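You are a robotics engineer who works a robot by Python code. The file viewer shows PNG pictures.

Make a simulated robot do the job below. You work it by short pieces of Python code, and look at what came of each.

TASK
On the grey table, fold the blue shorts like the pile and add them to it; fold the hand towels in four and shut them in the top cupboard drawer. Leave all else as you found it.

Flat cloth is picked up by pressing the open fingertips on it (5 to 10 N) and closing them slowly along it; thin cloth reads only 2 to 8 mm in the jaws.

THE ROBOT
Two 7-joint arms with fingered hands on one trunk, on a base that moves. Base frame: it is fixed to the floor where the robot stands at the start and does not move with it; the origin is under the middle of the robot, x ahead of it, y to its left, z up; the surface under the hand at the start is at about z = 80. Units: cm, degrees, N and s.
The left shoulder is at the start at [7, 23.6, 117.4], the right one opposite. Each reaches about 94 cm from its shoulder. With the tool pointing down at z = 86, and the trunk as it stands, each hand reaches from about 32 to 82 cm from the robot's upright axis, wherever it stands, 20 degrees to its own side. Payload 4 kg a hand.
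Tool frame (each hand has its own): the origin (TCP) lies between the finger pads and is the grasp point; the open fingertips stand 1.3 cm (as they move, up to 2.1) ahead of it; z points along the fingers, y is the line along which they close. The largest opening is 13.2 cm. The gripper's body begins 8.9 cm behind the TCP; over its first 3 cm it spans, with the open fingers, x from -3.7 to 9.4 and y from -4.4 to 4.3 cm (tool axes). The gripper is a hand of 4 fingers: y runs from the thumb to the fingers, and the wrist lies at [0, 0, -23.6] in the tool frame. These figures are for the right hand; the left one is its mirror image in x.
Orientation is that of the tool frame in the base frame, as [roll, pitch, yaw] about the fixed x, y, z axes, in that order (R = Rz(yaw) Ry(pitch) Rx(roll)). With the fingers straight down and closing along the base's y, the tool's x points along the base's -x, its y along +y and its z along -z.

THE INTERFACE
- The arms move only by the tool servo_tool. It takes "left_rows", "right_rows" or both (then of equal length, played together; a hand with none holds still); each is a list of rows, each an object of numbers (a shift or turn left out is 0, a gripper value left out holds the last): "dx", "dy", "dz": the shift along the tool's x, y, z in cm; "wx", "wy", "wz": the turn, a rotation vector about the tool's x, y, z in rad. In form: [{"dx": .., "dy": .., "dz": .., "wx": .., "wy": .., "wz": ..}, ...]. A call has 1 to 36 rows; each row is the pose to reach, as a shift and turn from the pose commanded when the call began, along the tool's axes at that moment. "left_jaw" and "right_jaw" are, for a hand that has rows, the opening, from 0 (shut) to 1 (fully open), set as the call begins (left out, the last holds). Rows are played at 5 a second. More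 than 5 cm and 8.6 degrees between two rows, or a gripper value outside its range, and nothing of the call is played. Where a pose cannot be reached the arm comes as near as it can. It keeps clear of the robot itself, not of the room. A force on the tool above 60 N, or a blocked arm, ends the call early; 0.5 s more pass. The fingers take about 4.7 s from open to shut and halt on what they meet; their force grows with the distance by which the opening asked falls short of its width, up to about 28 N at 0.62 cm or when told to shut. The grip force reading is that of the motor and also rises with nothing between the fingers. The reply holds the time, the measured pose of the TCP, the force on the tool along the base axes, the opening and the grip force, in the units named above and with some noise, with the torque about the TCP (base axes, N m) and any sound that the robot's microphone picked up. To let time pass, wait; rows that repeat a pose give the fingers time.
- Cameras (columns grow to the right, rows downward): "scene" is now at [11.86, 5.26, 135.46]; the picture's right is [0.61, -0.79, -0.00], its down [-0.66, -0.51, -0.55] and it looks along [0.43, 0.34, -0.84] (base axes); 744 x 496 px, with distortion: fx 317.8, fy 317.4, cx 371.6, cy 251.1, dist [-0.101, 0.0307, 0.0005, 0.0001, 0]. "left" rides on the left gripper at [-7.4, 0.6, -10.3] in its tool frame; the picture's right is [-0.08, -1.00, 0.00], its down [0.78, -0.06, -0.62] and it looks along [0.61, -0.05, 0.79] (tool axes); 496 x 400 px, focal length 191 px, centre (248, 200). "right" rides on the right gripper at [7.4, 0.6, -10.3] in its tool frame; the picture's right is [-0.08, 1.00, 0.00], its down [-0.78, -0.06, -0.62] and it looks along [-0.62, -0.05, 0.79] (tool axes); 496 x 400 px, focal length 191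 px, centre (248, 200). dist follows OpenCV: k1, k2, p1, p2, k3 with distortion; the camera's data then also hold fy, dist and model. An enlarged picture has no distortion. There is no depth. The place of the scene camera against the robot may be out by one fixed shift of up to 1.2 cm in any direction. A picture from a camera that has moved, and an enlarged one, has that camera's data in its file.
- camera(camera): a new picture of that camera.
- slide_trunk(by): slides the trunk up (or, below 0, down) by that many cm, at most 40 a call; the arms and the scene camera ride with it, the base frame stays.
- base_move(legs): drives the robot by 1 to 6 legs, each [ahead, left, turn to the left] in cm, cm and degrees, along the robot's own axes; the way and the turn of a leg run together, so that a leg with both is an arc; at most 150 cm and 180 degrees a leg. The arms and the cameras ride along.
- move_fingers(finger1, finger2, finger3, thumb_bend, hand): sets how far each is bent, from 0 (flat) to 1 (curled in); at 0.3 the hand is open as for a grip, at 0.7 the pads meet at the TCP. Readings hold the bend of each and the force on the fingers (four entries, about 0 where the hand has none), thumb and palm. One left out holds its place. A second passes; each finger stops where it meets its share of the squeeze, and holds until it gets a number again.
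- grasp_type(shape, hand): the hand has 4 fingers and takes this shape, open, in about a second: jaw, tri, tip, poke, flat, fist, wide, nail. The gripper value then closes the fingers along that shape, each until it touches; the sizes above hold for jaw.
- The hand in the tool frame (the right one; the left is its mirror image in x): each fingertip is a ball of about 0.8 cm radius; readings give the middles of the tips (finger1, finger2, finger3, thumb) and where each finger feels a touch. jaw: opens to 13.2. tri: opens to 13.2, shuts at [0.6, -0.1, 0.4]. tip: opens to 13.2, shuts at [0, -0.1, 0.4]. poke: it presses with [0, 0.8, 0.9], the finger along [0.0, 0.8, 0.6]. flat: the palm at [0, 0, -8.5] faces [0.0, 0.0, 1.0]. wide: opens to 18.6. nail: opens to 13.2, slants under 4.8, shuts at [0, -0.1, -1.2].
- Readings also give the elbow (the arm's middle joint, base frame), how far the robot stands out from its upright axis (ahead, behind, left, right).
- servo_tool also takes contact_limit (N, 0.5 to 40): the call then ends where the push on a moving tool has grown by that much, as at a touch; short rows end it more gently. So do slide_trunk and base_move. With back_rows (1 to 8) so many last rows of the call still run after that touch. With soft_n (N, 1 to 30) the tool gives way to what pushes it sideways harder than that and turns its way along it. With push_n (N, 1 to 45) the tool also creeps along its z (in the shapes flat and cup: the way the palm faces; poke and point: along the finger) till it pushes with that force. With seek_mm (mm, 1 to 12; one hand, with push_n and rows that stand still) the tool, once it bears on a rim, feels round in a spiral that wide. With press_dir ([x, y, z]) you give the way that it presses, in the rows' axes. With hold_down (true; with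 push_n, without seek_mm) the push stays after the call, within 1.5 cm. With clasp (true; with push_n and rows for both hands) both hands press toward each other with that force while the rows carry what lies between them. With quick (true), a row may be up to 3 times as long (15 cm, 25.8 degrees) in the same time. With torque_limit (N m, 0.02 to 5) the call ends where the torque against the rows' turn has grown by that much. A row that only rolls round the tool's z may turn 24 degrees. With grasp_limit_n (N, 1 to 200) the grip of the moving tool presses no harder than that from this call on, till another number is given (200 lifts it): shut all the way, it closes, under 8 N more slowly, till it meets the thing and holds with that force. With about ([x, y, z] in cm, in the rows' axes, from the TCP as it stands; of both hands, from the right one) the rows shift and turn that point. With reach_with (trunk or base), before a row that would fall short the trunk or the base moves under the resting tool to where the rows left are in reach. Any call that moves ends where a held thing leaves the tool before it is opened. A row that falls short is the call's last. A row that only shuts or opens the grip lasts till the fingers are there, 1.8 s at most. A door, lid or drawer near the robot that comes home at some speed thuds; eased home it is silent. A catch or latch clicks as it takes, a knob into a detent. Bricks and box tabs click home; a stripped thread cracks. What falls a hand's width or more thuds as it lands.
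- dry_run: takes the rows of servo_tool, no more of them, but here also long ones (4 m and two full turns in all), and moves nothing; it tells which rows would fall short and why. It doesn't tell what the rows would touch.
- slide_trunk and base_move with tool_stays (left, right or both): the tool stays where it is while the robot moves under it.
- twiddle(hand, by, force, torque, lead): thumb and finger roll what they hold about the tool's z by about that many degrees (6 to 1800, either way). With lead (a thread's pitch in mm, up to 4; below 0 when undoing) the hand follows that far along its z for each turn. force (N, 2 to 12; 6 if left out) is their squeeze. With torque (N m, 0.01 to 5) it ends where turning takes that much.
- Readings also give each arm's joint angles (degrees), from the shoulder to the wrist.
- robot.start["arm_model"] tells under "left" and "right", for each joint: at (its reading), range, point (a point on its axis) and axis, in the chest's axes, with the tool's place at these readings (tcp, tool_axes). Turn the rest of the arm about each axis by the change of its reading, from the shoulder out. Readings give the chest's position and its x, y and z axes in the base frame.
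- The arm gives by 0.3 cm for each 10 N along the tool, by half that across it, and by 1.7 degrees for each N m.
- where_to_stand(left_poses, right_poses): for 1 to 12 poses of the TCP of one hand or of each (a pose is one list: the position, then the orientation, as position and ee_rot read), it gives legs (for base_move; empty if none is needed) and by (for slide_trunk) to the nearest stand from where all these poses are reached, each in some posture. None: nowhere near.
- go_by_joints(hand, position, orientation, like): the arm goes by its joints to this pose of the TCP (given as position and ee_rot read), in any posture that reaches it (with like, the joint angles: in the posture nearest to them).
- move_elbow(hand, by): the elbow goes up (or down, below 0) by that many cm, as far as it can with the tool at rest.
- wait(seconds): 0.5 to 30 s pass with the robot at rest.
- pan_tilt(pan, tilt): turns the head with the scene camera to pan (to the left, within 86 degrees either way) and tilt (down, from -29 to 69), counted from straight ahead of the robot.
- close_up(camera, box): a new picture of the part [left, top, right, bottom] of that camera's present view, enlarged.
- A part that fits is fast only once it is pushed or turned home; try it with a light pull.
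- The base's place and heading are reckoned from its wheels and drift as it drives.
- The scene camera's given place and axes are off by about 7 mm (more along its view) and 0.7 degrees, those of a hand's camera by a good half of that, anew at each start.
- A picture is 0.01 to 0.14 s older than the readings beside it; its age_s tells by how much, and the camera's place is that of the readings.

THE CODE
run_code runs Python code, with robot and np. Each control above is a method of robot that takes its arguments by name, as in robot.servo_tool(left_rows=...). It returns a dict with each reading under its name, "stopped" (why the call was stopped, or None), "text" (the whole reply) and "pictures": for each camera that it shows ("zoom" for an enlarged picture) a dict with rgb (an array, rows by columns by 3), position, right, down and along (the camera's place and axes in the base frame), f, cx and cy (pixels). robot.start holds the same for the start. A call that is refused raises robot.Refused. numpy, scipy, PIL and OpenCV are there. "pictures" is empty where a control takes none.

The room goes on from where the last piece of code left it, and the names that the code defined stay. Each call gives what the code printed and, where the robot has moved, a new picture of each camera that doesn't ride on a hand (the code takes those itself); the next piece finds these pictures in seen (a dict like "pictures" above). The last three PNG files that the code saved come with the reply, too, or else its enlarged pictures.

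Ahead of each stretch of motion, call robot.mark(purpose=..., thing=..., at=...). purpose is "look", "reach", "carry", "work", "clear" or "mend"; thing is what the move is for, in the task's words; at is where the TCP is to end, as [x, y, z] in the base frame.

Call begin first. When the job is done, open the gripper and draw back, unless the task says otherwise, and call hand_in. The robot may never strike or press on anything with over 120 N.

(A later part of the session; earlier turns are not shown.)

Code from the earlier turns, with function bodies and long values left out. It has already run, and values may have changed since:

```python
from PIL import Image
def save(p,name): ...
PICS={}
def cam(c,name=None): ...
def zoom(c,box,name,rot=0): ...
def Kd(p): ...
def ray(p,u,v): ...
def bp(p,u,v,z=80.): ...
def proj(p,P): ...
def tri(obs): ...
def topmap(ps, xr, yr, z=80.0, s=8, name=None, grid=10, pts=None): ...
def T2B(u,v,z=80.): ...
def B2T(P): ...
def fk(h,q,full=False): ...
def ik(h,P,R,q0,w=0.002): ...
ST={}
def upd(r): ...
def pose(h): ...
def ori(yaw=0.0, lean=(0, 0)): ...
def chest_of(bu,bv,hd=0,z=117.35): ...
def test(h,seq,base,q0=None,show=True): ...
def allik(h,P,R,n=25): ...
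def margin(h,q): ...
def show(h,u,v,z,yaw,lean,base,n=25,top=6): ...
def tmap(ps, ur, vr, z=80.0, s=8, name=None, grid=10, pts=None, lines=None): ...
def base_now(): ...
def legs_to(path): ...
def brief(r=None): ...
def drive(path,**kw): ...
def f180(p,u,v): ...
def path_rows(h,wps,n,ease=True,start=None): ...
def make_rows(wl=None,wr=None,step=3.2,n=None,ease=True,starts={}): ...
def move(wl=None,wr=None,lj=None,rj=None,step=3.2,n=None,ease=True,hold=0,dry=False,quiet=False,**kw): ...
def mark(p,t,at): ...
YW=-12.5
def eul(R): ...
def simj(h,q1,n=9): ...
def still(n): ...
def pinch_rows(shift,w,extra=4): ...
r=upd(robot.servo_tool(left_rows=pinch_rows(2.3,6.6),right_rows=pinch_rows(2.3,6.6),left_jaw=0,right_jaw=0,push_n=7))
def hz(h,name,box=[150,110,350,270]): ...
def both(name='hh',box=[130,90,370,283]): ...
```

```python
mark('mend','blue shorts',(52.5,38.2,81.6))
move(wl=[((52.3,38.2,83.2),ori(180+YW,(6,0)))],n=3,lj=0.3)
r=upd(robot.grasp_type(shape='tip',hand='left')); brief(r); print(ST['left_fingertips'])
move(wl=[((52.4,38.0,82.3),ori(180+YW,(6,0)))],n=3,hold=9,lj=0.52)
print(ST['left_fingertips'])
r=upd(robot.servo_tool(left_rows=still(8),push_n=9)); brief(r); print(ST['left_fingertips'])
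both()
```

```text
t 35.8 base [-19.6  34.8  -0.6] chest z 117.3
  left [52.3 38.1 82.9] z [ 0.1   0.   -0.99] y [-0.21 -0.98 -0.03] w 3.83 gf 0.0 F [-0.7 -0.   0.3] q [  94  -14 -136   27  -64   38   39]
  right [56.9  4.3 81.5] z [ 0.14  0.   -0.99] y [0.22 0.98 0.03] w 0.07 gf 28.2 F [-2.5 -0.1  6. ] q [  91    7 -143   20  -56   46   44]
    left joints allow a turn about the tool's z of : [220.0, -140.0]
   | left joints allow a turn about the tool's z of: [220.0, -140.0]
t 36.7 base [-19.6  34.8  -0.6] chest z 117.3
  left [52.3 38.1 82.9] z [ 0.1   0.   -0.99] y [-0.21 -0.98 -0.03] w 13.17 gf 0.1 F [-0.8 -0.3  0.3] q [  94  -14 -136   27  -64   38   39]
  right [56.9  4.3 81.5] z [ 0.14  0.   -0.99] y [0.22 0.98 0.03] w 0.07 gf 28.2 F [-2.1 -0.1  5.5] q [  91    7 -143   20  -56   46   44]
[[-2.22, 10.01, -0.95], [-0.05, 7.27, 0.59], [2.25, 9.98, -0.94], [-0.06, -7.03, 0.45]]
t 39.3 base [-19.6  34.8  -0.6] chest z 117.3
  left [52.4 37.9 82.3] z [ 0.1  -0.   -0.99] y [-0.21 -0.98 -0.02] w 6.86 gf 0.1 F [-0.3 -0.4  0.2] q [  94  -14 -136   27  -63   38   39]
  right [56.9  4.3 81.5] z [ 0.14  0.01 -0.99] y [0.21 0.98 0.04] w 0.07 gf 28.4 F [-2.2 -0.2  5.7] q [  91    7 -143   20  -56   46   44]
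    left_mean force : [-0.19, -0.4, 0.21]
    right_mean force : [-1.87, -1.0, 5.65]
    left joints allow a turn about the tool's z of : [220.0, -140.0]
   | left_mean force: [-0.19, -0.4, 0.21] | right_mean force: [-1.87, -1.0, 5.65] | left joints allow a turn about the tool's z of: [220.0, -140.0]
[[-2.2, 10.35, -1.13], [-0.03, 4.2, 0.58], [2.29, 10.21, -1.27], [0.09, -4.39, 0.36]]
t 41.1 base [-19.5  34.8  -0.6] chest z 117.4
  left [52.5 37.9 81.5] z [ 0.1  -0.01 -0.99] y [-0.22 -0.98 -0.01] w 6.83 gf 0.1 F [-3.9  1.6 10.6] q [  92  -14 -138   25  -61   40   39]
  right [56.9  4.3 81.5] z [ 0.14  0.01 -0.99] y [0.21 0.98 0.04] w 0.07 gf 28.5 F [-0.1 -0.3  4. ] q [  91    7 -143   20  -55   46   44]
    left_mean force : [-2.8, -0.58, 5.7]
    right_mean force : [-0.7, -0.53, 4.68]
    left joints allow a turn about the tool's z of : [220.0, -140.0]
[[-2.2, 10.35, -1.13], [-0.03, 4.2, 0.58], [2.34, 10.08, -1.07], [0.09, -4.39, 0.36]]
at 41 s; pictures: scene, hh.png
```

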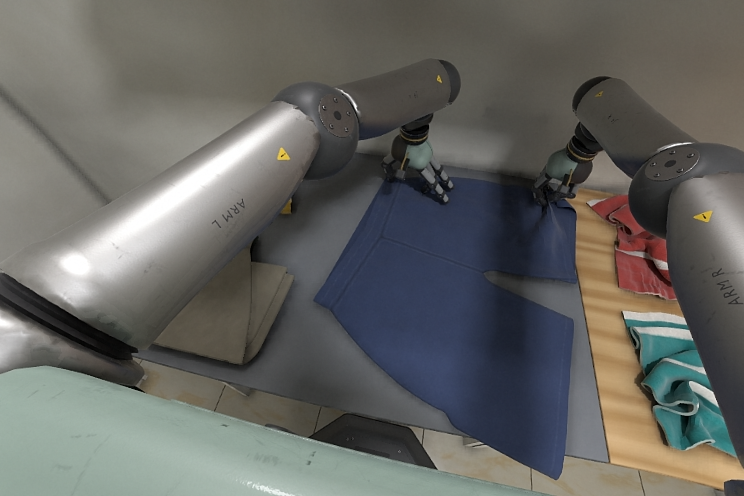

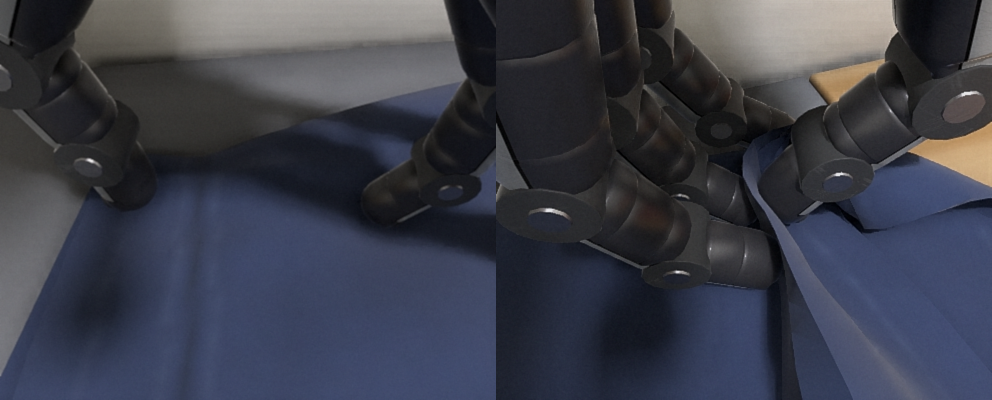

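```python
def cop(h,F0=None,T0=None):
    P,R=pose(h); F=np.array(ST[h+'_force'],float); T=np.array(ST[h+'_ft_torque'],float)
    if F0 is not None: F=F-F0; T=T-T0
    f=R.T@F; t=R.T@T*100
    # contact at tool z=1.3
    y=(t[0]+1.3*f[1])/f[2]; x=(1.3*f[0]-t[1])/f[2]
    return f.round(1),t.round(0),round(x,1),round(y,1)
print(cop('left'),cop('right'))
print(ST['left_ft_torque'],ST['left_bend'],[k for k in ST if 'touch' in k])
```

```text
(array([ -3. ,  -0.8, -11. ]), array([-41.,   9.,   8.]), np.float64(1.2), np.float64(3.8)) (array([-0.5, -0.1, -4. ]), array([-1., -3., -3.]), np.float64(-0.6), np.float64(0.3))
[-0.37, -0.17, -0.12] [0.01, 0.5, 0.01, 0.49] []
at 41 s; pictures: none, as the robot has not moved
```

```python
r=upd(robot.servo_tool(left_rows=[dict(wx=-0.025)]+[dict(wx=-0.05)]*4,push_n=9)); brief(r); print(ST['left_fingertips'],cop('left'))
```

```text
t 42.4 base [-19.5  34.8  -0.6] chest z 117.4
  left [52.6 38.1 81.4] z [ 0.1  -0.04 -0.99] y [-0.21 -0.98  0.02] w 6.93 gf 0.2 F [-1.6  0.4  8.6] q [  92  -13 -136   26  -61   39   38]
  right [56.9  4.3 81.5] z [ 0.14  0.01 -0.99] y [0.21 0.98 0.04] w 0.03 gf 27.8 F [-0.7 -0.1  4.9] q [  91    7 -143   20  -55   46   44]
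    left_mean force : [-1.74, -0.12, 8.23]
    right_mean force : [-0.66, -0.47, 4.79]
    left joints allow a turn about the tool's z of : [230.0, -140.0]
[[-2.2, 10.35, -1.13], [0.04, 4.36, 0.54], [2.34, 10.08, -1.07], [0.0, -4.26, 0.27]] (array([-0.7,  0.2, -8.7]), array([32., 11.,  3.]), np.float64(1.3), np.float64(-3.7))
at 42 s; pictures: scene
```

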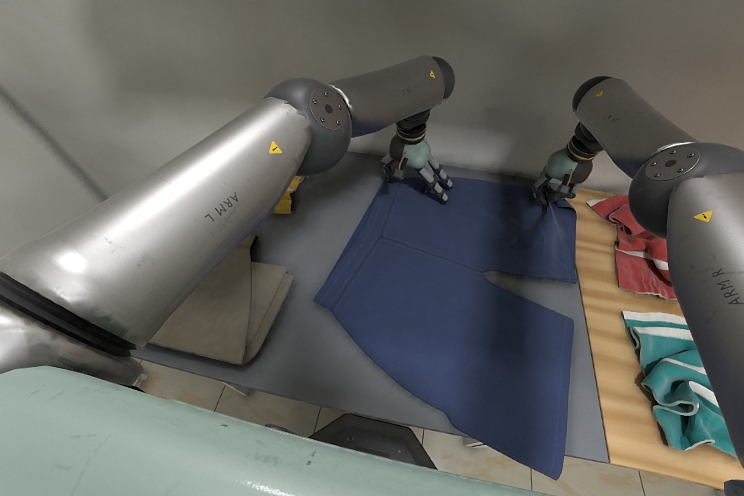

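```python
rows=pinch_rows(2.3,6.9)
for q in rows: q['wx']=0.008
r=upd(robot.servo_tool(left_rows=rows,left_jaw=0,push_n=9)); brief(r); print(ST['left_fingertips'],cop('left'))
both()
```

```text
t 46.3 base [-19.5  34.8  -0.6] chest z 117.4
  left [52.1 35.9 81.4] z [ 0.1  -0.03 -0.99] y [-0.22 -0.98  0.01] w 4.55 gf 27.8 F [-2.1  2.5  8.9] q [  92  -16 -138   24  -60   41   41]
  right [56.9  4.4 81.5] z [ 0.14  0.01 -0.99] y [0.21 0.98 0.04] w 0.0 gf 28.2 F [-0.1 -0.2  3.8] q [  91    7 -143   20  -55   46   44]
    left_mean force : [-1.24, 0.82, 7.71]
    right_mean force : [-0.74, -0.54, 4.79]
    left joints allow a turn about the tool's z of : [230.0, -130.0]
[[-2.26, 8.97, -0.25], [0.03, -1.53, -1.02], [2.26, 9.04, -0.22], [0.02, -2.88, 0.25]] (array([-1.6, -1.8, -9.1]), array([40.,  7., -4.]), np.float64(1.0), np.float64(-4.1))
at 47 s; pictures: scene, hh.png
```

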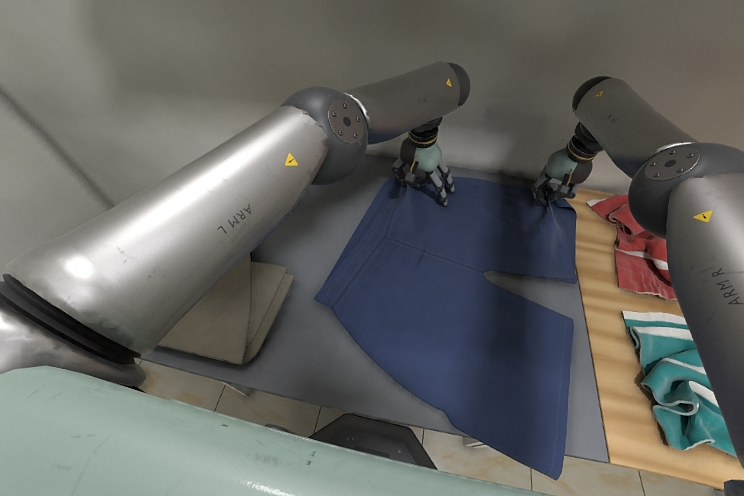

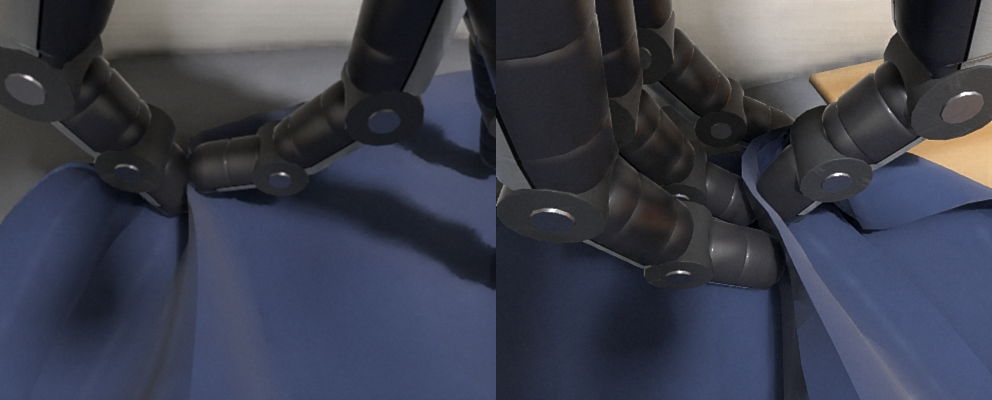

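```python
mark('work','blue shorts',(18.7,44.7,83))
NV=np.array([np.cos(np.radians(12.5)),-np.sin(np.radians(12.5))])
pl_=B2T(pose('left')[0]); pr_=B2T(pose('right')[0])
move(wl=[((pl_[0]-.2,pl_[1],83),ori(180+YW,(7,0))),((pl_[0]-1.5,pl_[1]+.3,86.5),ori(180+YW,(8,0)))],wr=[((pr_[0]-.2,pr_[1],83),ori(YW,(8,0))),((pr_[0]-1.8,pr_[1]+.4,88),ori(YW,(9,0)))],n=8)
print(ST['left_fingertips'],ST['right_fingertips'])
both()
```

```text
t 49.8 base [-19.6  34.8  -0.6] chest z 117.3
  left [50.5 36.  86.1] z [ 0.13 -0.01 -0.99] y [-0.21 -0.98 -0.02] w 1.39 gf 28.7 F [-0.8 -0.8 -0.3] q [ 100   -7 -122   42  -68   25   41]
  right [55.2  4.8 87.6] z [ 0.15 -0.   -0.99] y [0.22 0.98 0.03] w 0.0 gf 27.6 F [-0.4  0.9 -0.6] q [ 101   17 -125   39  -68   27   40]
    left joints allow a turn about the tool's z of : [230.0, -150.0]
    right joints allow a turn about the tool's z of : [160.0, -230.0]
   | left joints allow a turn about the tool's z of: [230.0, -150.0] | right joints allow a turn about the tool's z of: [160.0, -230.0]
[[-2.26, 7.77, 0.39], [-0.02, -1.44, -0.76], [2.28, 7.65, 0.43], [-0.07, -2.85, 0.39]] [[2.23, 0.17, -0.03], [0.04, 0.65, 0.68], [-2.29, -0.86, 0.1], [0.04, -0.78, 0.16]]
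at 50 s; pictures: scene, hh.png
```

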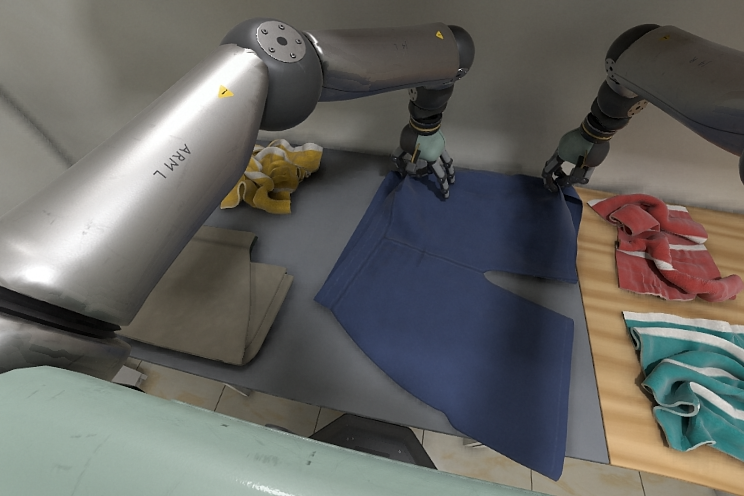

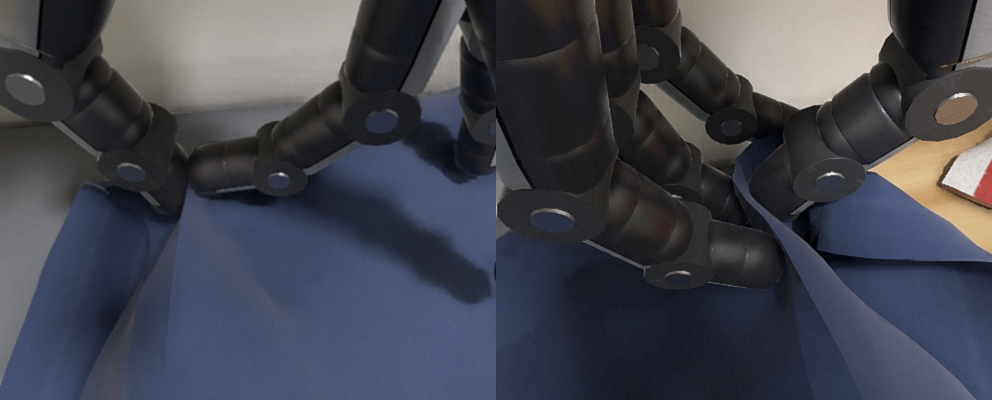

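```python
TV=np.array([-NV[1],NV[0]])
def FL(d,t,z): q=np.array([31.3,20.7])+d*NV+t*TV; return (q[0],q[1],z)
def leanN(a): return tuple(a*NV)
move(wl=[(FL(13.8,19.3,90.5),ori(180+YW,leanN(12))),(FL(11,19.3,93.5),ori(180+YW,leanN(16)))],
     wr=[(FL(21,-10.5,96.5),ori(YW,leanN(12))),(FL(13,-10.5,102),ori(YW,leanN(16)))],step=2.4)
cam('scene','a1')
b=base_now(); q=np.array(b[:2])-24*NV
drive([(q[0],q[1],b[2])])
both()
```

```text
t 53.8 base [-19.5  34.8  -0.6] chest z 117.3
  left [46.2 37.3 93.5] z [ 0.27 -0.06 -0.96] y [-0.22 -0.98 -0.  ] w 1.39 gf 27.7 F [-0.9 -0.4  0. ] q [ 110   12 -109   80  -69    8   57]
  right [ 41.6   7.2 101. ] z [ 0.26 -0.07 -0.96] y [ 0.22  0.97 -0.01] w 0.0 gf 27.5 F [-0.   0.4 -0.5] q [ 129   39 -122  100  -74   13   69]
    left joints allow a turn about the tool's z of : [250.0, -120.0]
    right joints allow a turn about the tool's z of : [100.0, -240.0]
    the right forearm leant on something, up to 38 N : 
    hardest press of base, trunk or arm so far : 38 N
   | left joints allow a turn about the tool's z of: [250.0, -120.0] | right joints allow a turn about the tool's z of: [100.0, -240.0] | the right forearm leant on something, up to 38 N | hardest press of base, trunk or arm so far: 38 N
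t 56.1 base [-22.4  35.8  -0.2] chest z 117.4 STOPPED: stopped in leg 1: the robot was blocked (no touch is felt but through what it carries); the commanded pose is now the measured one
  left [43.  38.1 93.6] z [ 0.27 -0.06 -0.96] y [-0.22 -0.98 -0.  ] w 1.35 gf 28.1 F [-0.5 -0.4  0. ] q [ 109   11 -109   79  -69    8   56]
  right [ 38.4   8.  101.5] z [ 0.27 -0.07 -0.96] y [ 0.22  0.98 -0.01] w 0.0 gf 27.9 F [-0.1  0.8 -0.4] q [ 129   39 -122   98  -74   13   68]
    the right forearm leant on something, up to 44 N : 
    hardest press of base, trunk or arm so far : 41 N
    stops so far : 1
    stopped in leg 1 : the robot was blocked (no touch is felt but through what it carries); the commanded pose is now the measured one
at 57 s; hardest press of base, trunk or arm so far: 41 N; pictures: scene, a1.png, hh.png
```

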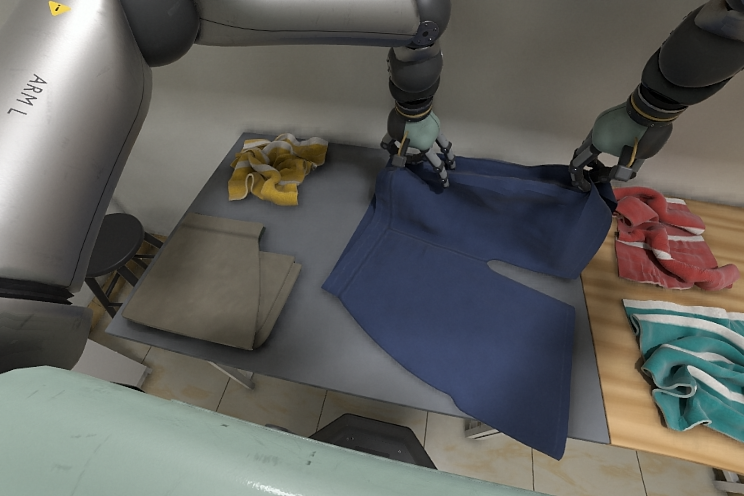

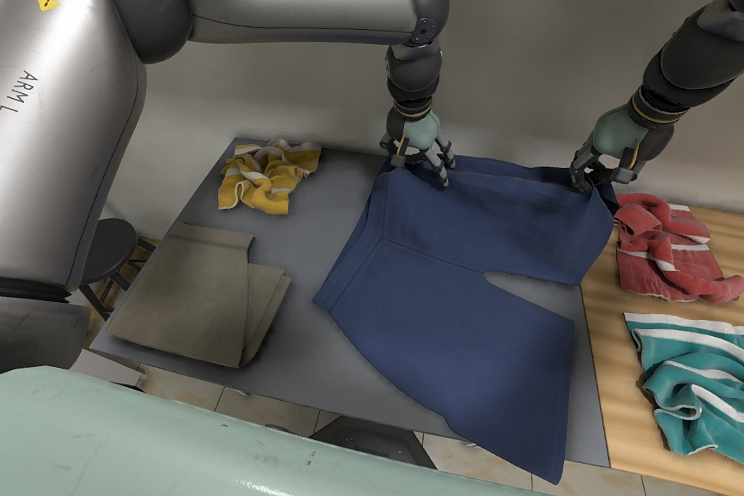

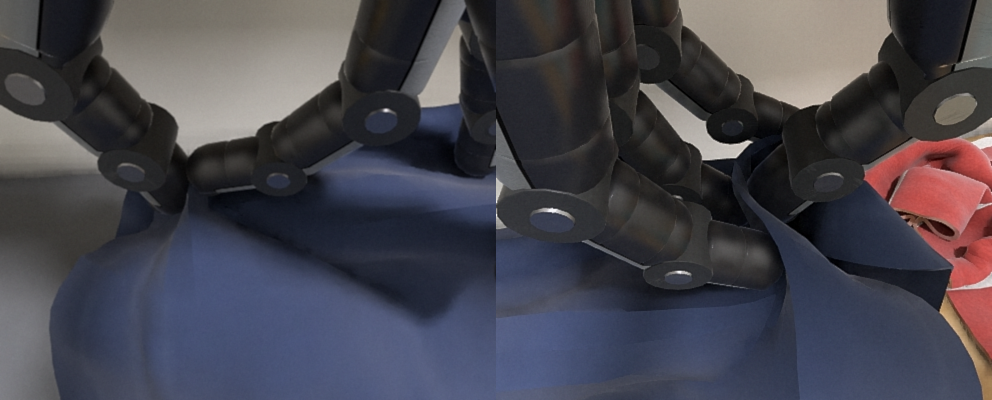

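```python
def armpts(h,q=None,base=None):
    if base is None:
        c=np.array(ST['chest position'],float); Rc=np.array(ST['chest axes'],float)
        # columns are the axes
        if abs(np.degrees(np.arctan2(Rc[1,0],Rc[0,0]))-ST['robot x, y, heading'][2])>abs(np.degrees(np.arctan2(Rc[0,1],Rc[0,0]))-ST['robot x, y, heading'][2]): Rc=Rc.T
    else: c,Rc=chest_of(*base)
    P,R,pts=fk(h,ST[h+'_joint angles'] if q is None else q,True)
    return [B2T(c+Rc@p) for p in pts+[P]]
for h in('left','right'): print(h,[p.round(1) for p in armpts(h)[3:]])
print(r['text'][:0])
r=robot.camera(camera='scene')
```

```text
left [array([ 17.7,  62.5, 127.8]), array([ 33.2,  39.3, 123.7]), array([ 36.3,  39.2, 116.5]), array([ 37.8,  38.9, 111.2]), array([42.7, 37.9, 93.8])]
right [array([  7.8,  -8.2, 133.9]), array([ 28.3,  10.9, 131.3]), array([ 31.8,   9.4, 124.4]), array([ 33.3,   9. , 119.1]), array([ 38.1,   7.8, 101.6])]
at 57 s; hardest press of base, trunk or arm so far: 41 N; pictures: none, as the robot has not moved
```

```python
def shelf_clear(pts):
    # least gap between the arm (elbow..hand) and the shelf with what is on it
    best=99
    for a,b,rad in [(pts[1],pts[3],7.5),(pts[3],pts[4],6.5),(pts[4],pts[6],6.0),(pts[6],pts[7],5)]:
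        for t in np.linspace(0,1,8):
            p=a+(b-a)*t
            du=max(32-p[0],0); dz=max(133-p[2],0); dv=max(abs(p[1])-95,0)
            best=min(best,np.sqrt(du*du+dz*dz+dv*dv)-rad,63.5-p[0]-rad)
    return best
class Halt(Exception): pass
def guard(r):
    t=r['text']
    if r.get('stopped') and 'contact' not in str(r['stopped']) and 'touch' not in str(r['stopped']): raise Halt(r['stopped'])
    if 'leant' in t or 'blocked' in t: raise Halt([l for l in t.split('\n') if 'leant' in l or 'blocked' in l])
    return r
mark('mend','blue shorts',FL(4,-10.5,99))
r=move(wl=[(FL(6.5,19.3,93.3),None),(FL(3,19.3,94),ori(180+YW,leanN(20)))],wr=[(FL(8.5,-10.5,99.3),None),(FL(4,-10.5,99),ori(YW,leanN(20)))],step=2.4)
for h in('left','right'): print(h,[p.round(1) for p in armpts(h)[3:5]],shelf_clear(armpts(h)))
```

```text
t 59.1 base [-22.4  35.8  -0.2] chest z 117.4
  left [38.8 38.7 93.8] z [ 0.33 -0.07 -0.94] y [-0.22 -0.98 -0.  ] w 1.39 gf 28.6 F [-0.6 -0.1  0.3] q [ 110   18 -107   95  -69    0   65]
  right [33.1  9.7 99. ] z [ 0.33 -0.08 -0.94] y [ 0.22  0.98 -0.  ] w 0.0 gf 28.0 F [-0.1  0.  -0.4] q [ 129   45 -120  116  -74    4   80]
    left joints allow a turn about the tool's z of : [250.0, -110.0]
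    right joints allow a turn about the tool's z of : [90.0, -250.0]
    hardest press of base, trunk or arm so far : 41 N
    stops so far : 1
   | left joints allow a turn about the tool's z of: [250.0, -110.0] | right joints allow a turn about the tool's z of: [90.0, -250.0] | hardest press of base, trunk or arm so far: 41 N | stops so far: 1
left [array([ 17. ,  66.4, 128.2]), array([ 27.9,  40.8, 123.6])] 3.7823100741848865
right [array([  6. , -11. , 132.7]), array([ 21.8,  12. , 128.6])] 4.624674995587657
at 59 s; hardest press of base, trunk or arm so far: 41 N; pictures: scene
```

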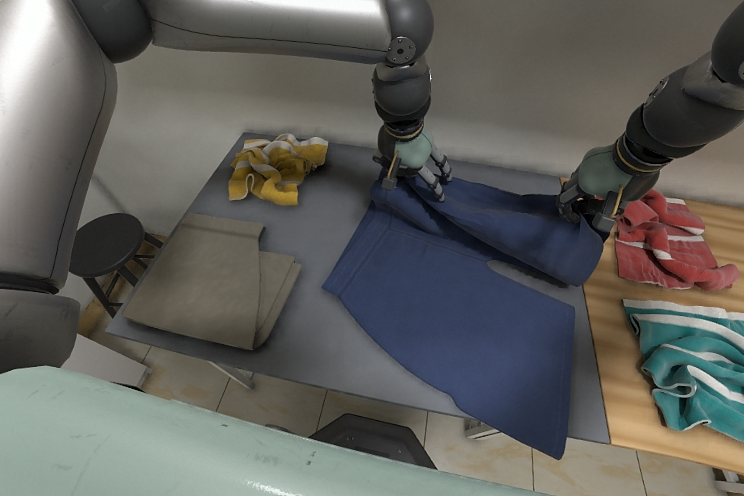

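```python
mark('work','blue shorts',FL(-27.5,-10.5,83))
b=base_now(); q=np.array(b[:2])-15*NV
r=guard(drive([(q[0],q[1],0)]))
zs=robot.close_up(camera='scene',box=[290,120,610,420])['pictures']['zoom']
tmap([zs],(-10,66),(-15,65),z=80.4,s=11,name='m0')
both()
move(wl=[(FL(-15.5,19.3,88),ori(180+YW,leanN(25))),(FL(-17.3,19.3,83.5),ori(180+YW,leanN(28)))],wr=[(FL(-21.5,-10.5,92),ori(YW,leanN(20))),(FL(-28,-10.5,83.5),ori(YW,leanN(20)))],step=2.4,dry=True);
```

```text
t 61.5 base [-37.2  38.6   0. ] chest z 117.4
  left [23.8 42.  93.8] z [ 0.34 -0.07 -0.94] y [-0.22 -0.98 -0.  ] w 1.39 gf 28.0 F [-0.7 -0.3 -0.4] q [ 110   18 -107   95  -69    0   65]
  right [18.2 13.  99. ] z [ 0.33 -0.08 -0.94] y [ 0.22  0.98 -0.  ] w 0.0 gf 28.3 F [ 0.   0.8 -0.5] q [ 129   45 -120  116  -74    4   80]
    hardest press of base, trunk or arm so far : 41 N
    stops so far : 1
dry 12 right hand would fall short: row 11, 12 (row 11: joint 4, 5 at its end (1 is at the shoulder); short by 1.0 cm and 0.0 degrees; the last pose is in reach with the trunk moved by 5.0 cm; with reach_with the robot looks for a place from which the rows are in reach)
left fingertips at the last pose, as now bent (base frame): [[39.1, 43.9, 82.1], [38.8, 53.3, 84.2], [43.1, 44.8, 84.3], [39.0, 54.8, 83.2]]
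right fingertips at the last pose, as now bent (base frame): [[32.6, 20.3, 82.7], [34.8, 21.4, 82.7], [37.0, 19.7, 84.4], [34.9, 20.0, 83.4]]
at 62 s; hardest press of base, trunk or arm so far: 41 N; pictures: scene, m0.png, hh.png
```

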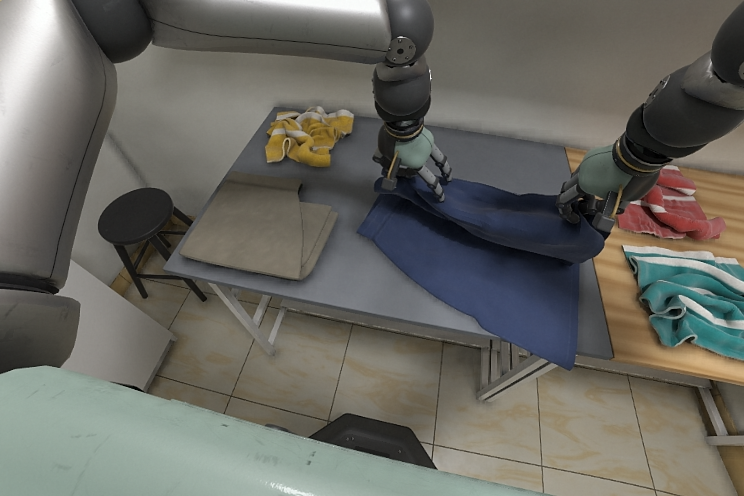

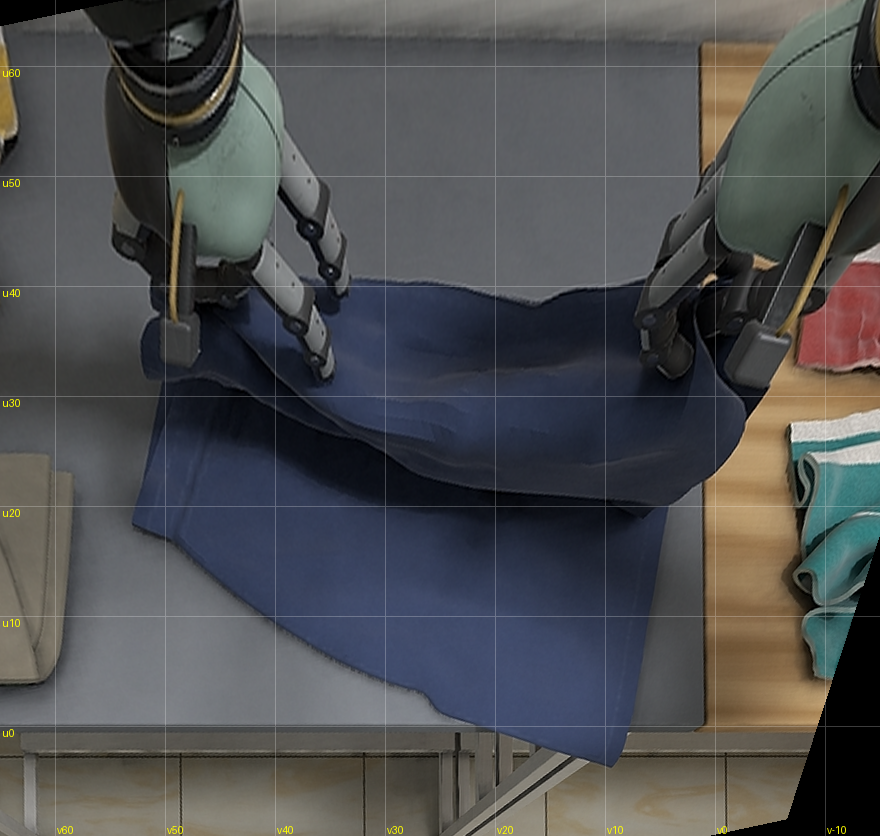

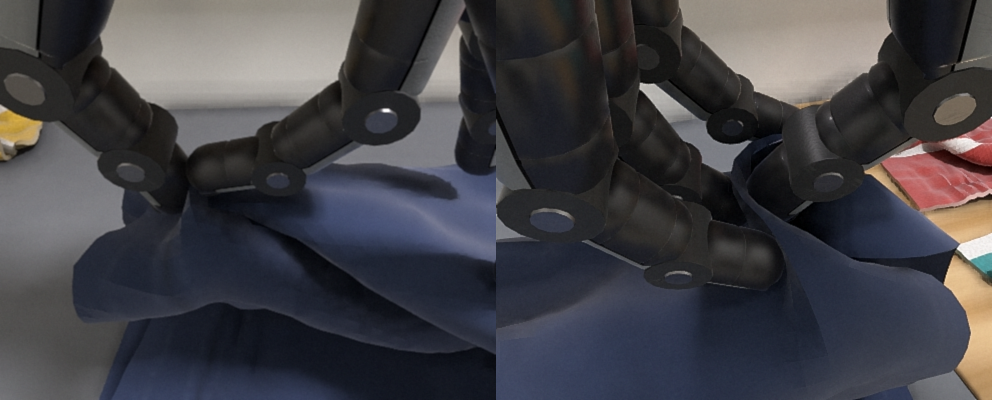

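```python
r=guard(move(wl=[(FL(-15.0,19.3,88.5),ori(180+YW,leanN(42)))],wr=[(FL(-22.5,-10.5,91),ori(YW,leanN(28)))],step=2.2))
def view(name='m0',ur=(-12,66),vr=(-15,65),z=80.4,s=11,grid=10,pts=None,lines=None):
    p=robot.camera(camera='scene')['pictures']['scene']
    C=np.array([T2B(u,v,z) for u in np.linspace(*ur,5) for v in np.linspace(*vr,5)]); uv=proj(p,C)
    x0,y0=np.clip(uv.min(0)-5,0,[743,495]); x1,y1=np.clip(uv.max(0)+5,0,[744,496])
    zs=robot.close_up(camera='scene',box=[int(x0),int(y0),int(x1),int(y1)])['pictures']['zoom']
    PICS['vs']=p; PICS['vz']=zs
    tmap([p,zs],ur,vr,z=z,s=s,name=name,grid=grid,pts=pts,lines=lines)
view()
both(box=[70,10,430,300])
```

```text
t 64.2 base [-37.2  38.6   0. ] chest z 117.4
  left [20.8 42.8 88.6] z [ 0.65 -0.15 -0.74] y [-0.22 -0.98  0.  ] w 1.35 gf 28.0 F [-1.2  0.1  0.5] q [ 103   24 -113  118  -60  -38   76]
  right [ 7.2 15.4 91. ] z [ 0.46 -0.1  -0.88] y [0.22 0.98 0.  ] w 0.0 gf 27.7 F [ 0.3  1.  -0.2] q [ 113   48 -111  144  -84  -21  108]
    left joints allow a turn about the tool's z of : [260.0, -100.0]
    right joints allow a turn about the tool's z of : [60.0, -280.0]
    hardest press of base, trunk or arm so far : 41 N
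    stops so far : 1
   | left joints allow a turn about the tool's z of: [260.0, -100.0] | right joints allow a turn about the tool's z of: [60.0, -280.0] | hardest press of base, trunk or arm so far: 41 N | stops so far: 1
at 64 s; hardest press of base, trunk or arm so far: 41 N; pictures: scene, m0.png, hh.png
```

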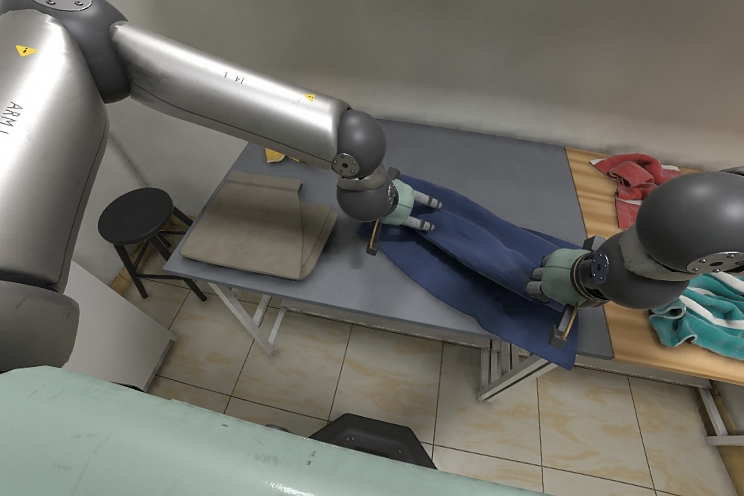

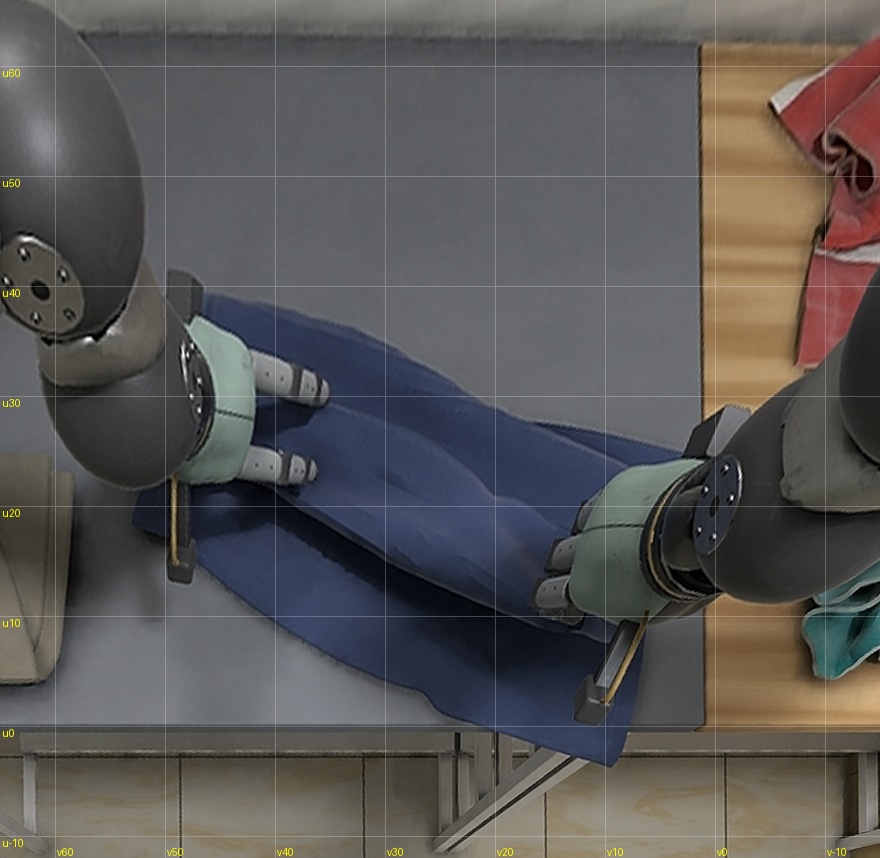

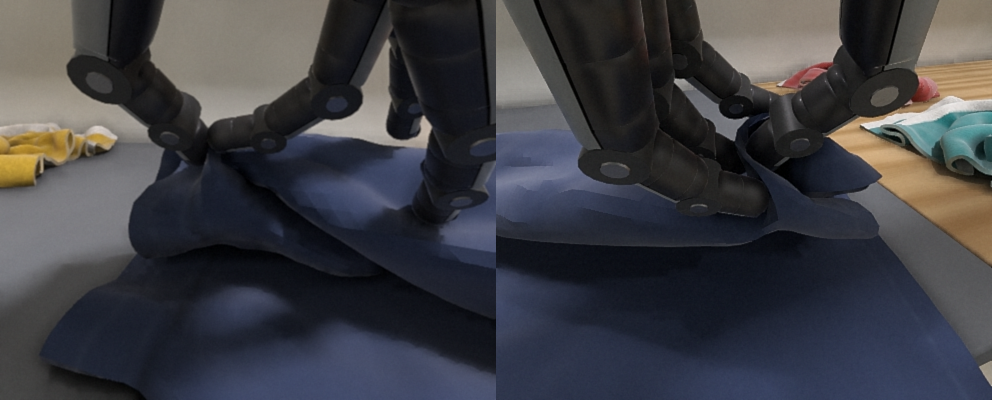

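```python
def testR(h,seq,base,q0=None):
    c,Rc=chest_of(*base); q=np.array(ST[h+'_joint angles'] if q0 is None else q0,float)
    for (p,R) in seq:
        q,e,ea=ik(h,Rc.T@(T2B(*p)-c),Rc.T@R,q)
        ap=armpts(h,q,base)
        print(' ',h,np.round(p,1),q.round(0),'err %.1f %.1f'%(e,ea),'elbow',ap[3].round(0),'shelf %.0f'%shelf_clear(ap))
    return q
for base in [(-37.2,38.6,0,127),(-50,40,0,117.4),(-56,40,0,117.4)]:
    print(base)
    testR('left',[(FL(-15,19.3,89.5),ori(180+YW,leanN(a))) for a in (55,70)],base)
    testR('right',[(FL(-24,-10.5,89.5),ori(YW,leanN(a))) for a in (45,60,75)],base)
```

```text
(-37.2, 38.6, 0, 127)
  left [20.8 42.8 89.5] [ 100.   15. -138.  115.  -27.  -62.   68.] err 0.0 0.0 elbow [  4.  69. 131.] shelf 21
  left [20.8 42.8 89.5] [  95.   -1. -144.  111.  -58.  -82.  111.] err 0.7 1.9 elbow [  5.  59. 128.] shelf 20
  right [ 5.6 15.6 89.5] [ 103.   17. -144.  140.  -81.  -60.  144.] err 1.0 3.0 elbow [  3.   6. 132.] shelf 21
  right [ 5.6 15.6 89.5] [  73.   48. -125.  139.  -38. -103.   69.] err 0.0 0.0 elbow [ -6.  -9. 118.] shelf 34
  right [ 5.6 15.6 89.5] [  82.   34. -144.  133.  -30. -112.   79.] err 1.8 4.6 elbow [ -1.  -3. 120.] shelf 28
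(-50, 40, 0, 117.4)
  left [20.8 42.8 89.5] [ 102.   21. -122.   99.  -33.  -42.   55.] err 0.0 0.0 elbow [-10.  73. 123.] shelf 33
  left [20.8 42.8 89.5] [ 105.   15. -139.  102.   -6.  -58.   51.] err 0.0 0.0 elbow [ -9.  71. 124.] shelf 35
  right [ 5.6 15.6 89.5] [ 107.   44. -118.  130.  -76.  -46.   98.] err 0.0 0.0 elbow [-17.  -6. 124.] shelf 40
  right [ 5.6 15.6 89.5] [ 114.   18. -144.  132.  -81.  -61.  138.] err 0.0 0.0 elbow [-11.   7. 129.] shelf 36
  right [ 5.6 15.6 89.5] [  86.   47. -120.  131.  -51.  -98.   75.] err 0.0 0.0 elbow [-17.  -7. 114.] shelf 45
(-56, 40, 0, 117.4)
  left [20.8 42.8 89.5] [ 101.   17. -123.   86.  -28.  -33.   50.] err 0.0 0.0 elbow [-15.  71. 122.] shelf 34
  left [20.8 42.8 89.5] [ 100.   15. -136.   90.   -4.  -49.   45.] err 0.0 0.0 elbow [-15.  70. 122.] shelf 38
  right [ 5.6 15.6 89.5] [ 107.   42. -119.  119.  -65.  -42.   85.] err 0.0 0.0 elbow [-22.  -5. 124.] shelf 41
  right [ 5.6 15.6 89.5] [ 102.   40. -123.  122.  -66.  -65.   92.] err 0.0 0.0 elbow [-21.  -4. 122.] shelf 45
  right [ 5.6 15.6 89.5] [  93.   39. -124.  121.  -62.  -88.   91.] err 0.0 0.0 elbow [-20.  -3. 117.] shelf 46
at 64 s; hardest press of base, trunk or arm so far: 41 N; pictures: none, as the robot has not moved
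```

```python
tmap([PICS['l1'],],(-260,10),(-110,180),z=0,s=3,name='m0',grid=20)
tmap([PICS['l0'],],(-260,10),(-110,180),z=0,s=3,name='m1',grid=20);
```

```text
at 64 s; hardest press of base, trunk or arm so far: 41 N; pictures: m0.png, m1.png
```

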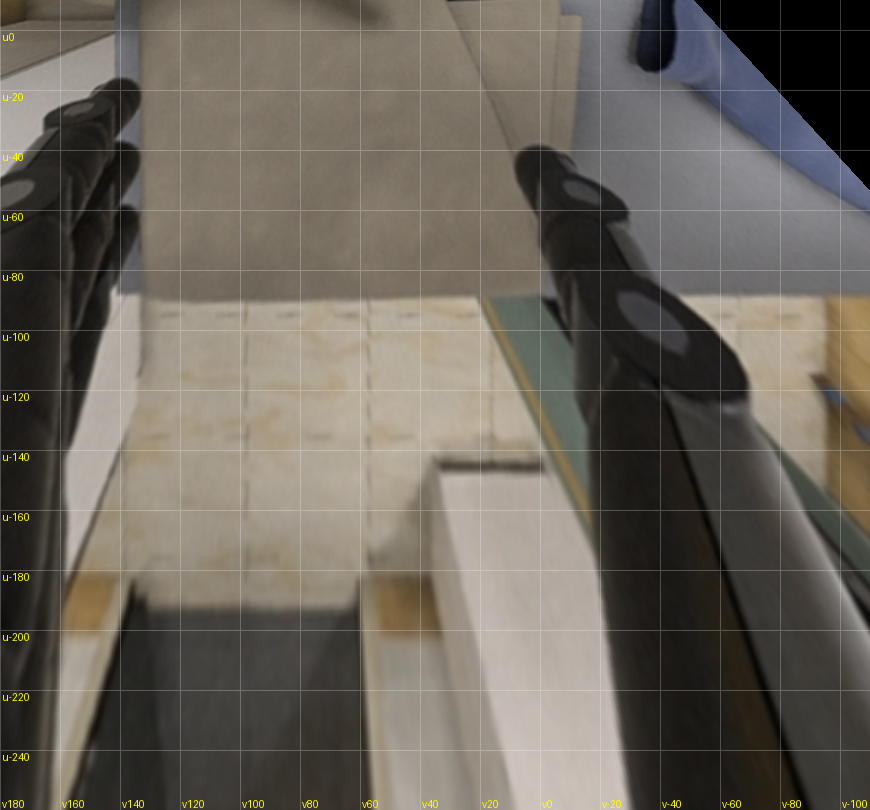

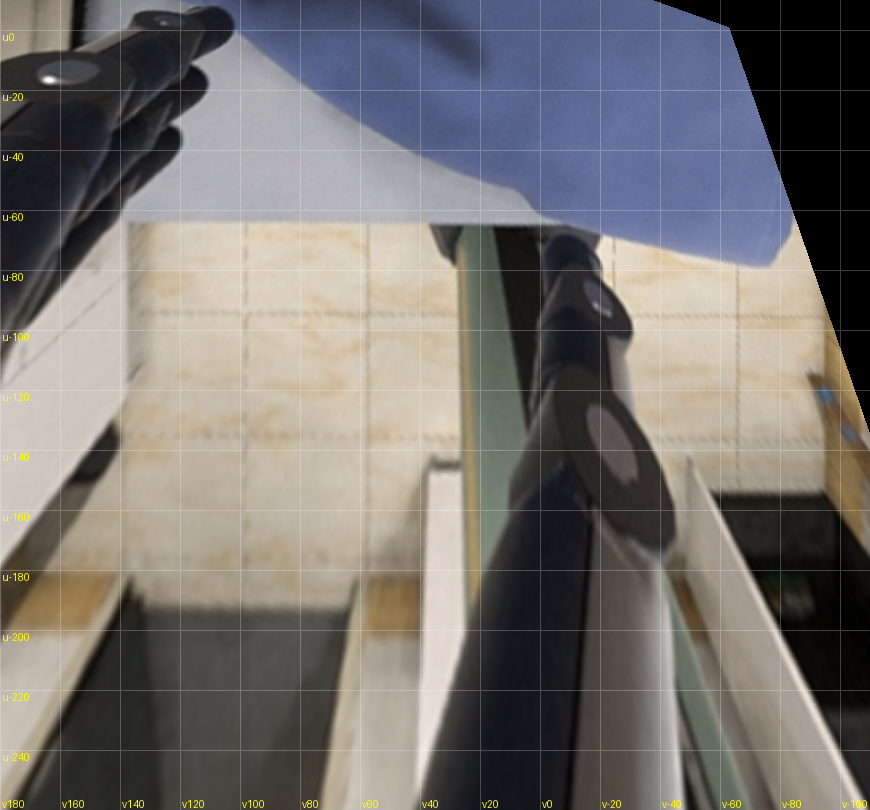

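```python
r=guard(drive([(-54,40,0)],tool_stays='both'))
r=guard(move(wl=[(FL(-15.3,19.3,89),ori(180+YW,leanN(68)))],wr=[(FL(-25,-10.5,89),ori(YW,leanN(72)))],step=2.6))
view()
both(box=[70,10,430,300])
```

```text
t 68.2 base [-54.7  40.1  -0.2] chest z 117.3
  left [20.6 42.7 88.5] z [ 0.65 -0.15 -0.74] y [-0.22 -0.98  0.01] w 1.35 gf 28.3 F [-1.1 -0.6  0.5] q [  99   17 -114   82  -44  -22   50]
  right [ 6.8 15.2 90.9] z [ 0.46 -0.1  -0.88] y [0.22 0.98 0.  ] w 0.0 gf 27.9 F [ 0.6  1.3 -0.3] q [ 108   44 -110  110  -72  -18   76]
    hardest press of base, trunk or arm so far : 41 N
    stops so far : 1
t 71.5 base [-54.7  40.1  -0.2] chest z 117.2
  left [20.5 42.8 89. ] z [ 0.91 -0.2  -0.37] y [-0.22 -0.98  0.  ] w 1.35 gf 28.0 F [-1.3 -0.2  1. ] q [  96   21 -127   95   -7  -51   37]
  right [ 4.7 15.9 89. ] z [ 0.93 -0.2  -0.31] y [ 0.21  0.98 -0.  ] w 0.0 gf 28.1 F [0.8 1.6 0.4] q [  77   46 -102  124  -79  -92   92]
    left joints allow a turn about the tool's z of : [230.0, -260.0]
    right joints allow a turn about the tool's z of : [120.0, -260.0]
    hardest press of base, trunk or arm so far : 41 N
    stops so far : 1
   | left joints allow a turn about the tool's z of: [230.0, -260.0] | right joints allow a turn about the tool's z of: [120.0, -260.0] | hardest press of base, trunk or arm so far: 41 N | stops so far: 1
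at 72 s; hardest press of base, trunk or arm so far: 41 N; pictures: scene, m0.png, hh.png
```

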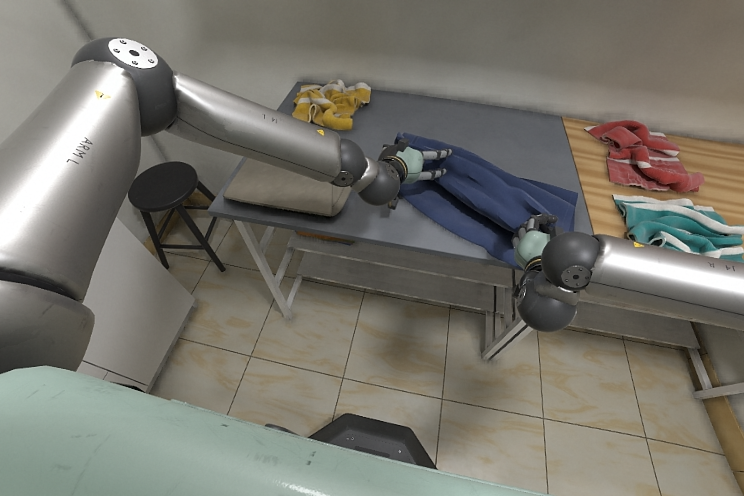

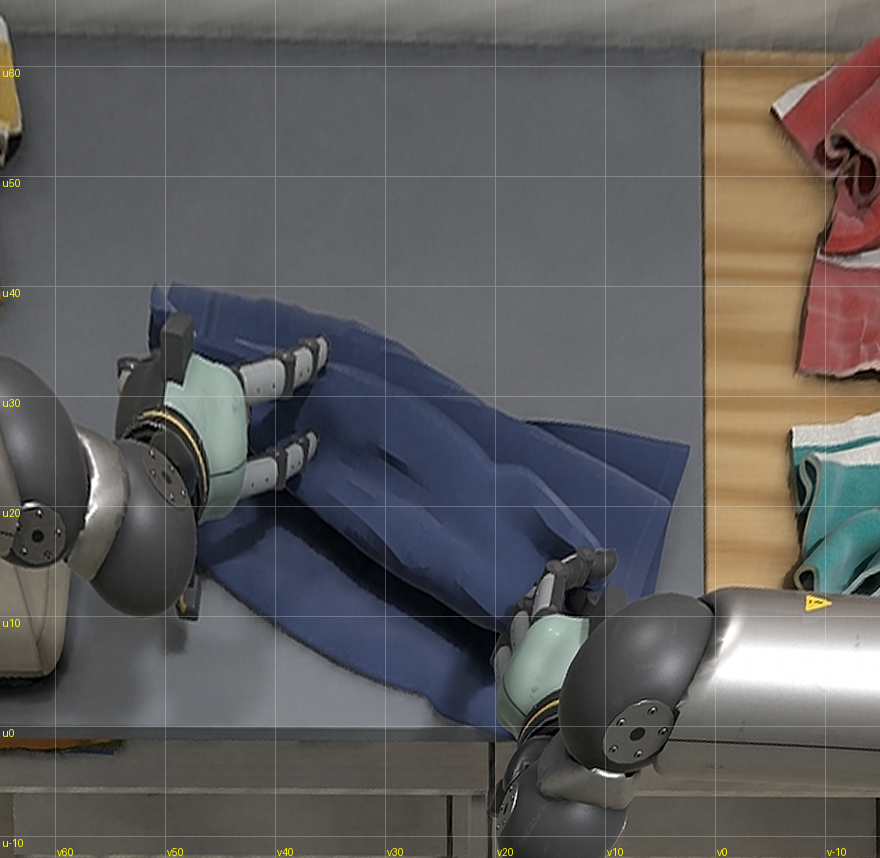

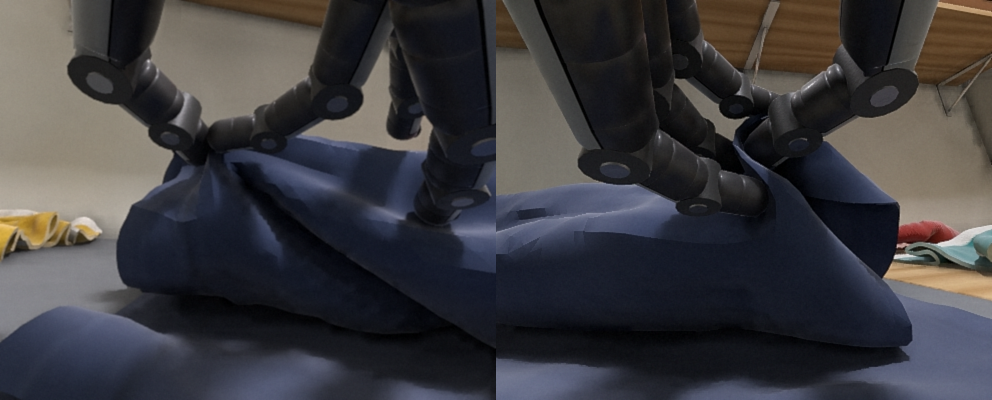

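```python
r=guard(move(wl=[(FL(-14.5,19.9,90),ori(180+YW,leanN(75)))],wr=[(FL(-24,-12.6,91),ori(YW,leanN(76)))],n=5,hold=2))
view()
both(box=[70,10,430,300])
```

```text
t 73.6 base [-54.7  40.1  -0.2] chest z 117.3
  left [21.3 43.  90. ] z [ 0.94 -0.21 -0.26] y [-0.22 -0.98  0.01] w 1.32 gf 27.9 F [-3.6 -4.   1. ] q [  93   22 -129   93   10  -55   24]
  right [ 5.2 13.6 91.1] z [ 0.95 -0.21 -0.24] y [0.22 0.98 0.01] w 0.0 gf 28.0 F [ 3.2  5.8 -0.5] q [  90   45 -118  126  -73  -92   97]
    left_mean force : [-1.59, -5.07, 1.25]
    right_mean force : [0.49, 6.55, -0.67]
    left joints allow a turn about the tool's z of : [220.0, -260.0]
    right joints allow a turn about the tool's z of : [100.0, -270.0]
    hardest press of base, trunk or arm so far : 41 N
    stops so far : 1
   | left_mean force: [-1.59, -5.07, 1.25] | right_mean force: [0.49, 6.55, -0.67] | left joints allow a turn about the tool's z of: [220.0, -260.0] | right joints allow a turn about the tool's z of: [100.0, -270.0] | hardest press of base, trunk or arm so far: 41 N | stops so far: 1
at 74 s; hardest press of base, trunk or arm so far: 41 N; pictures: scene, m0.png, hh.png
```

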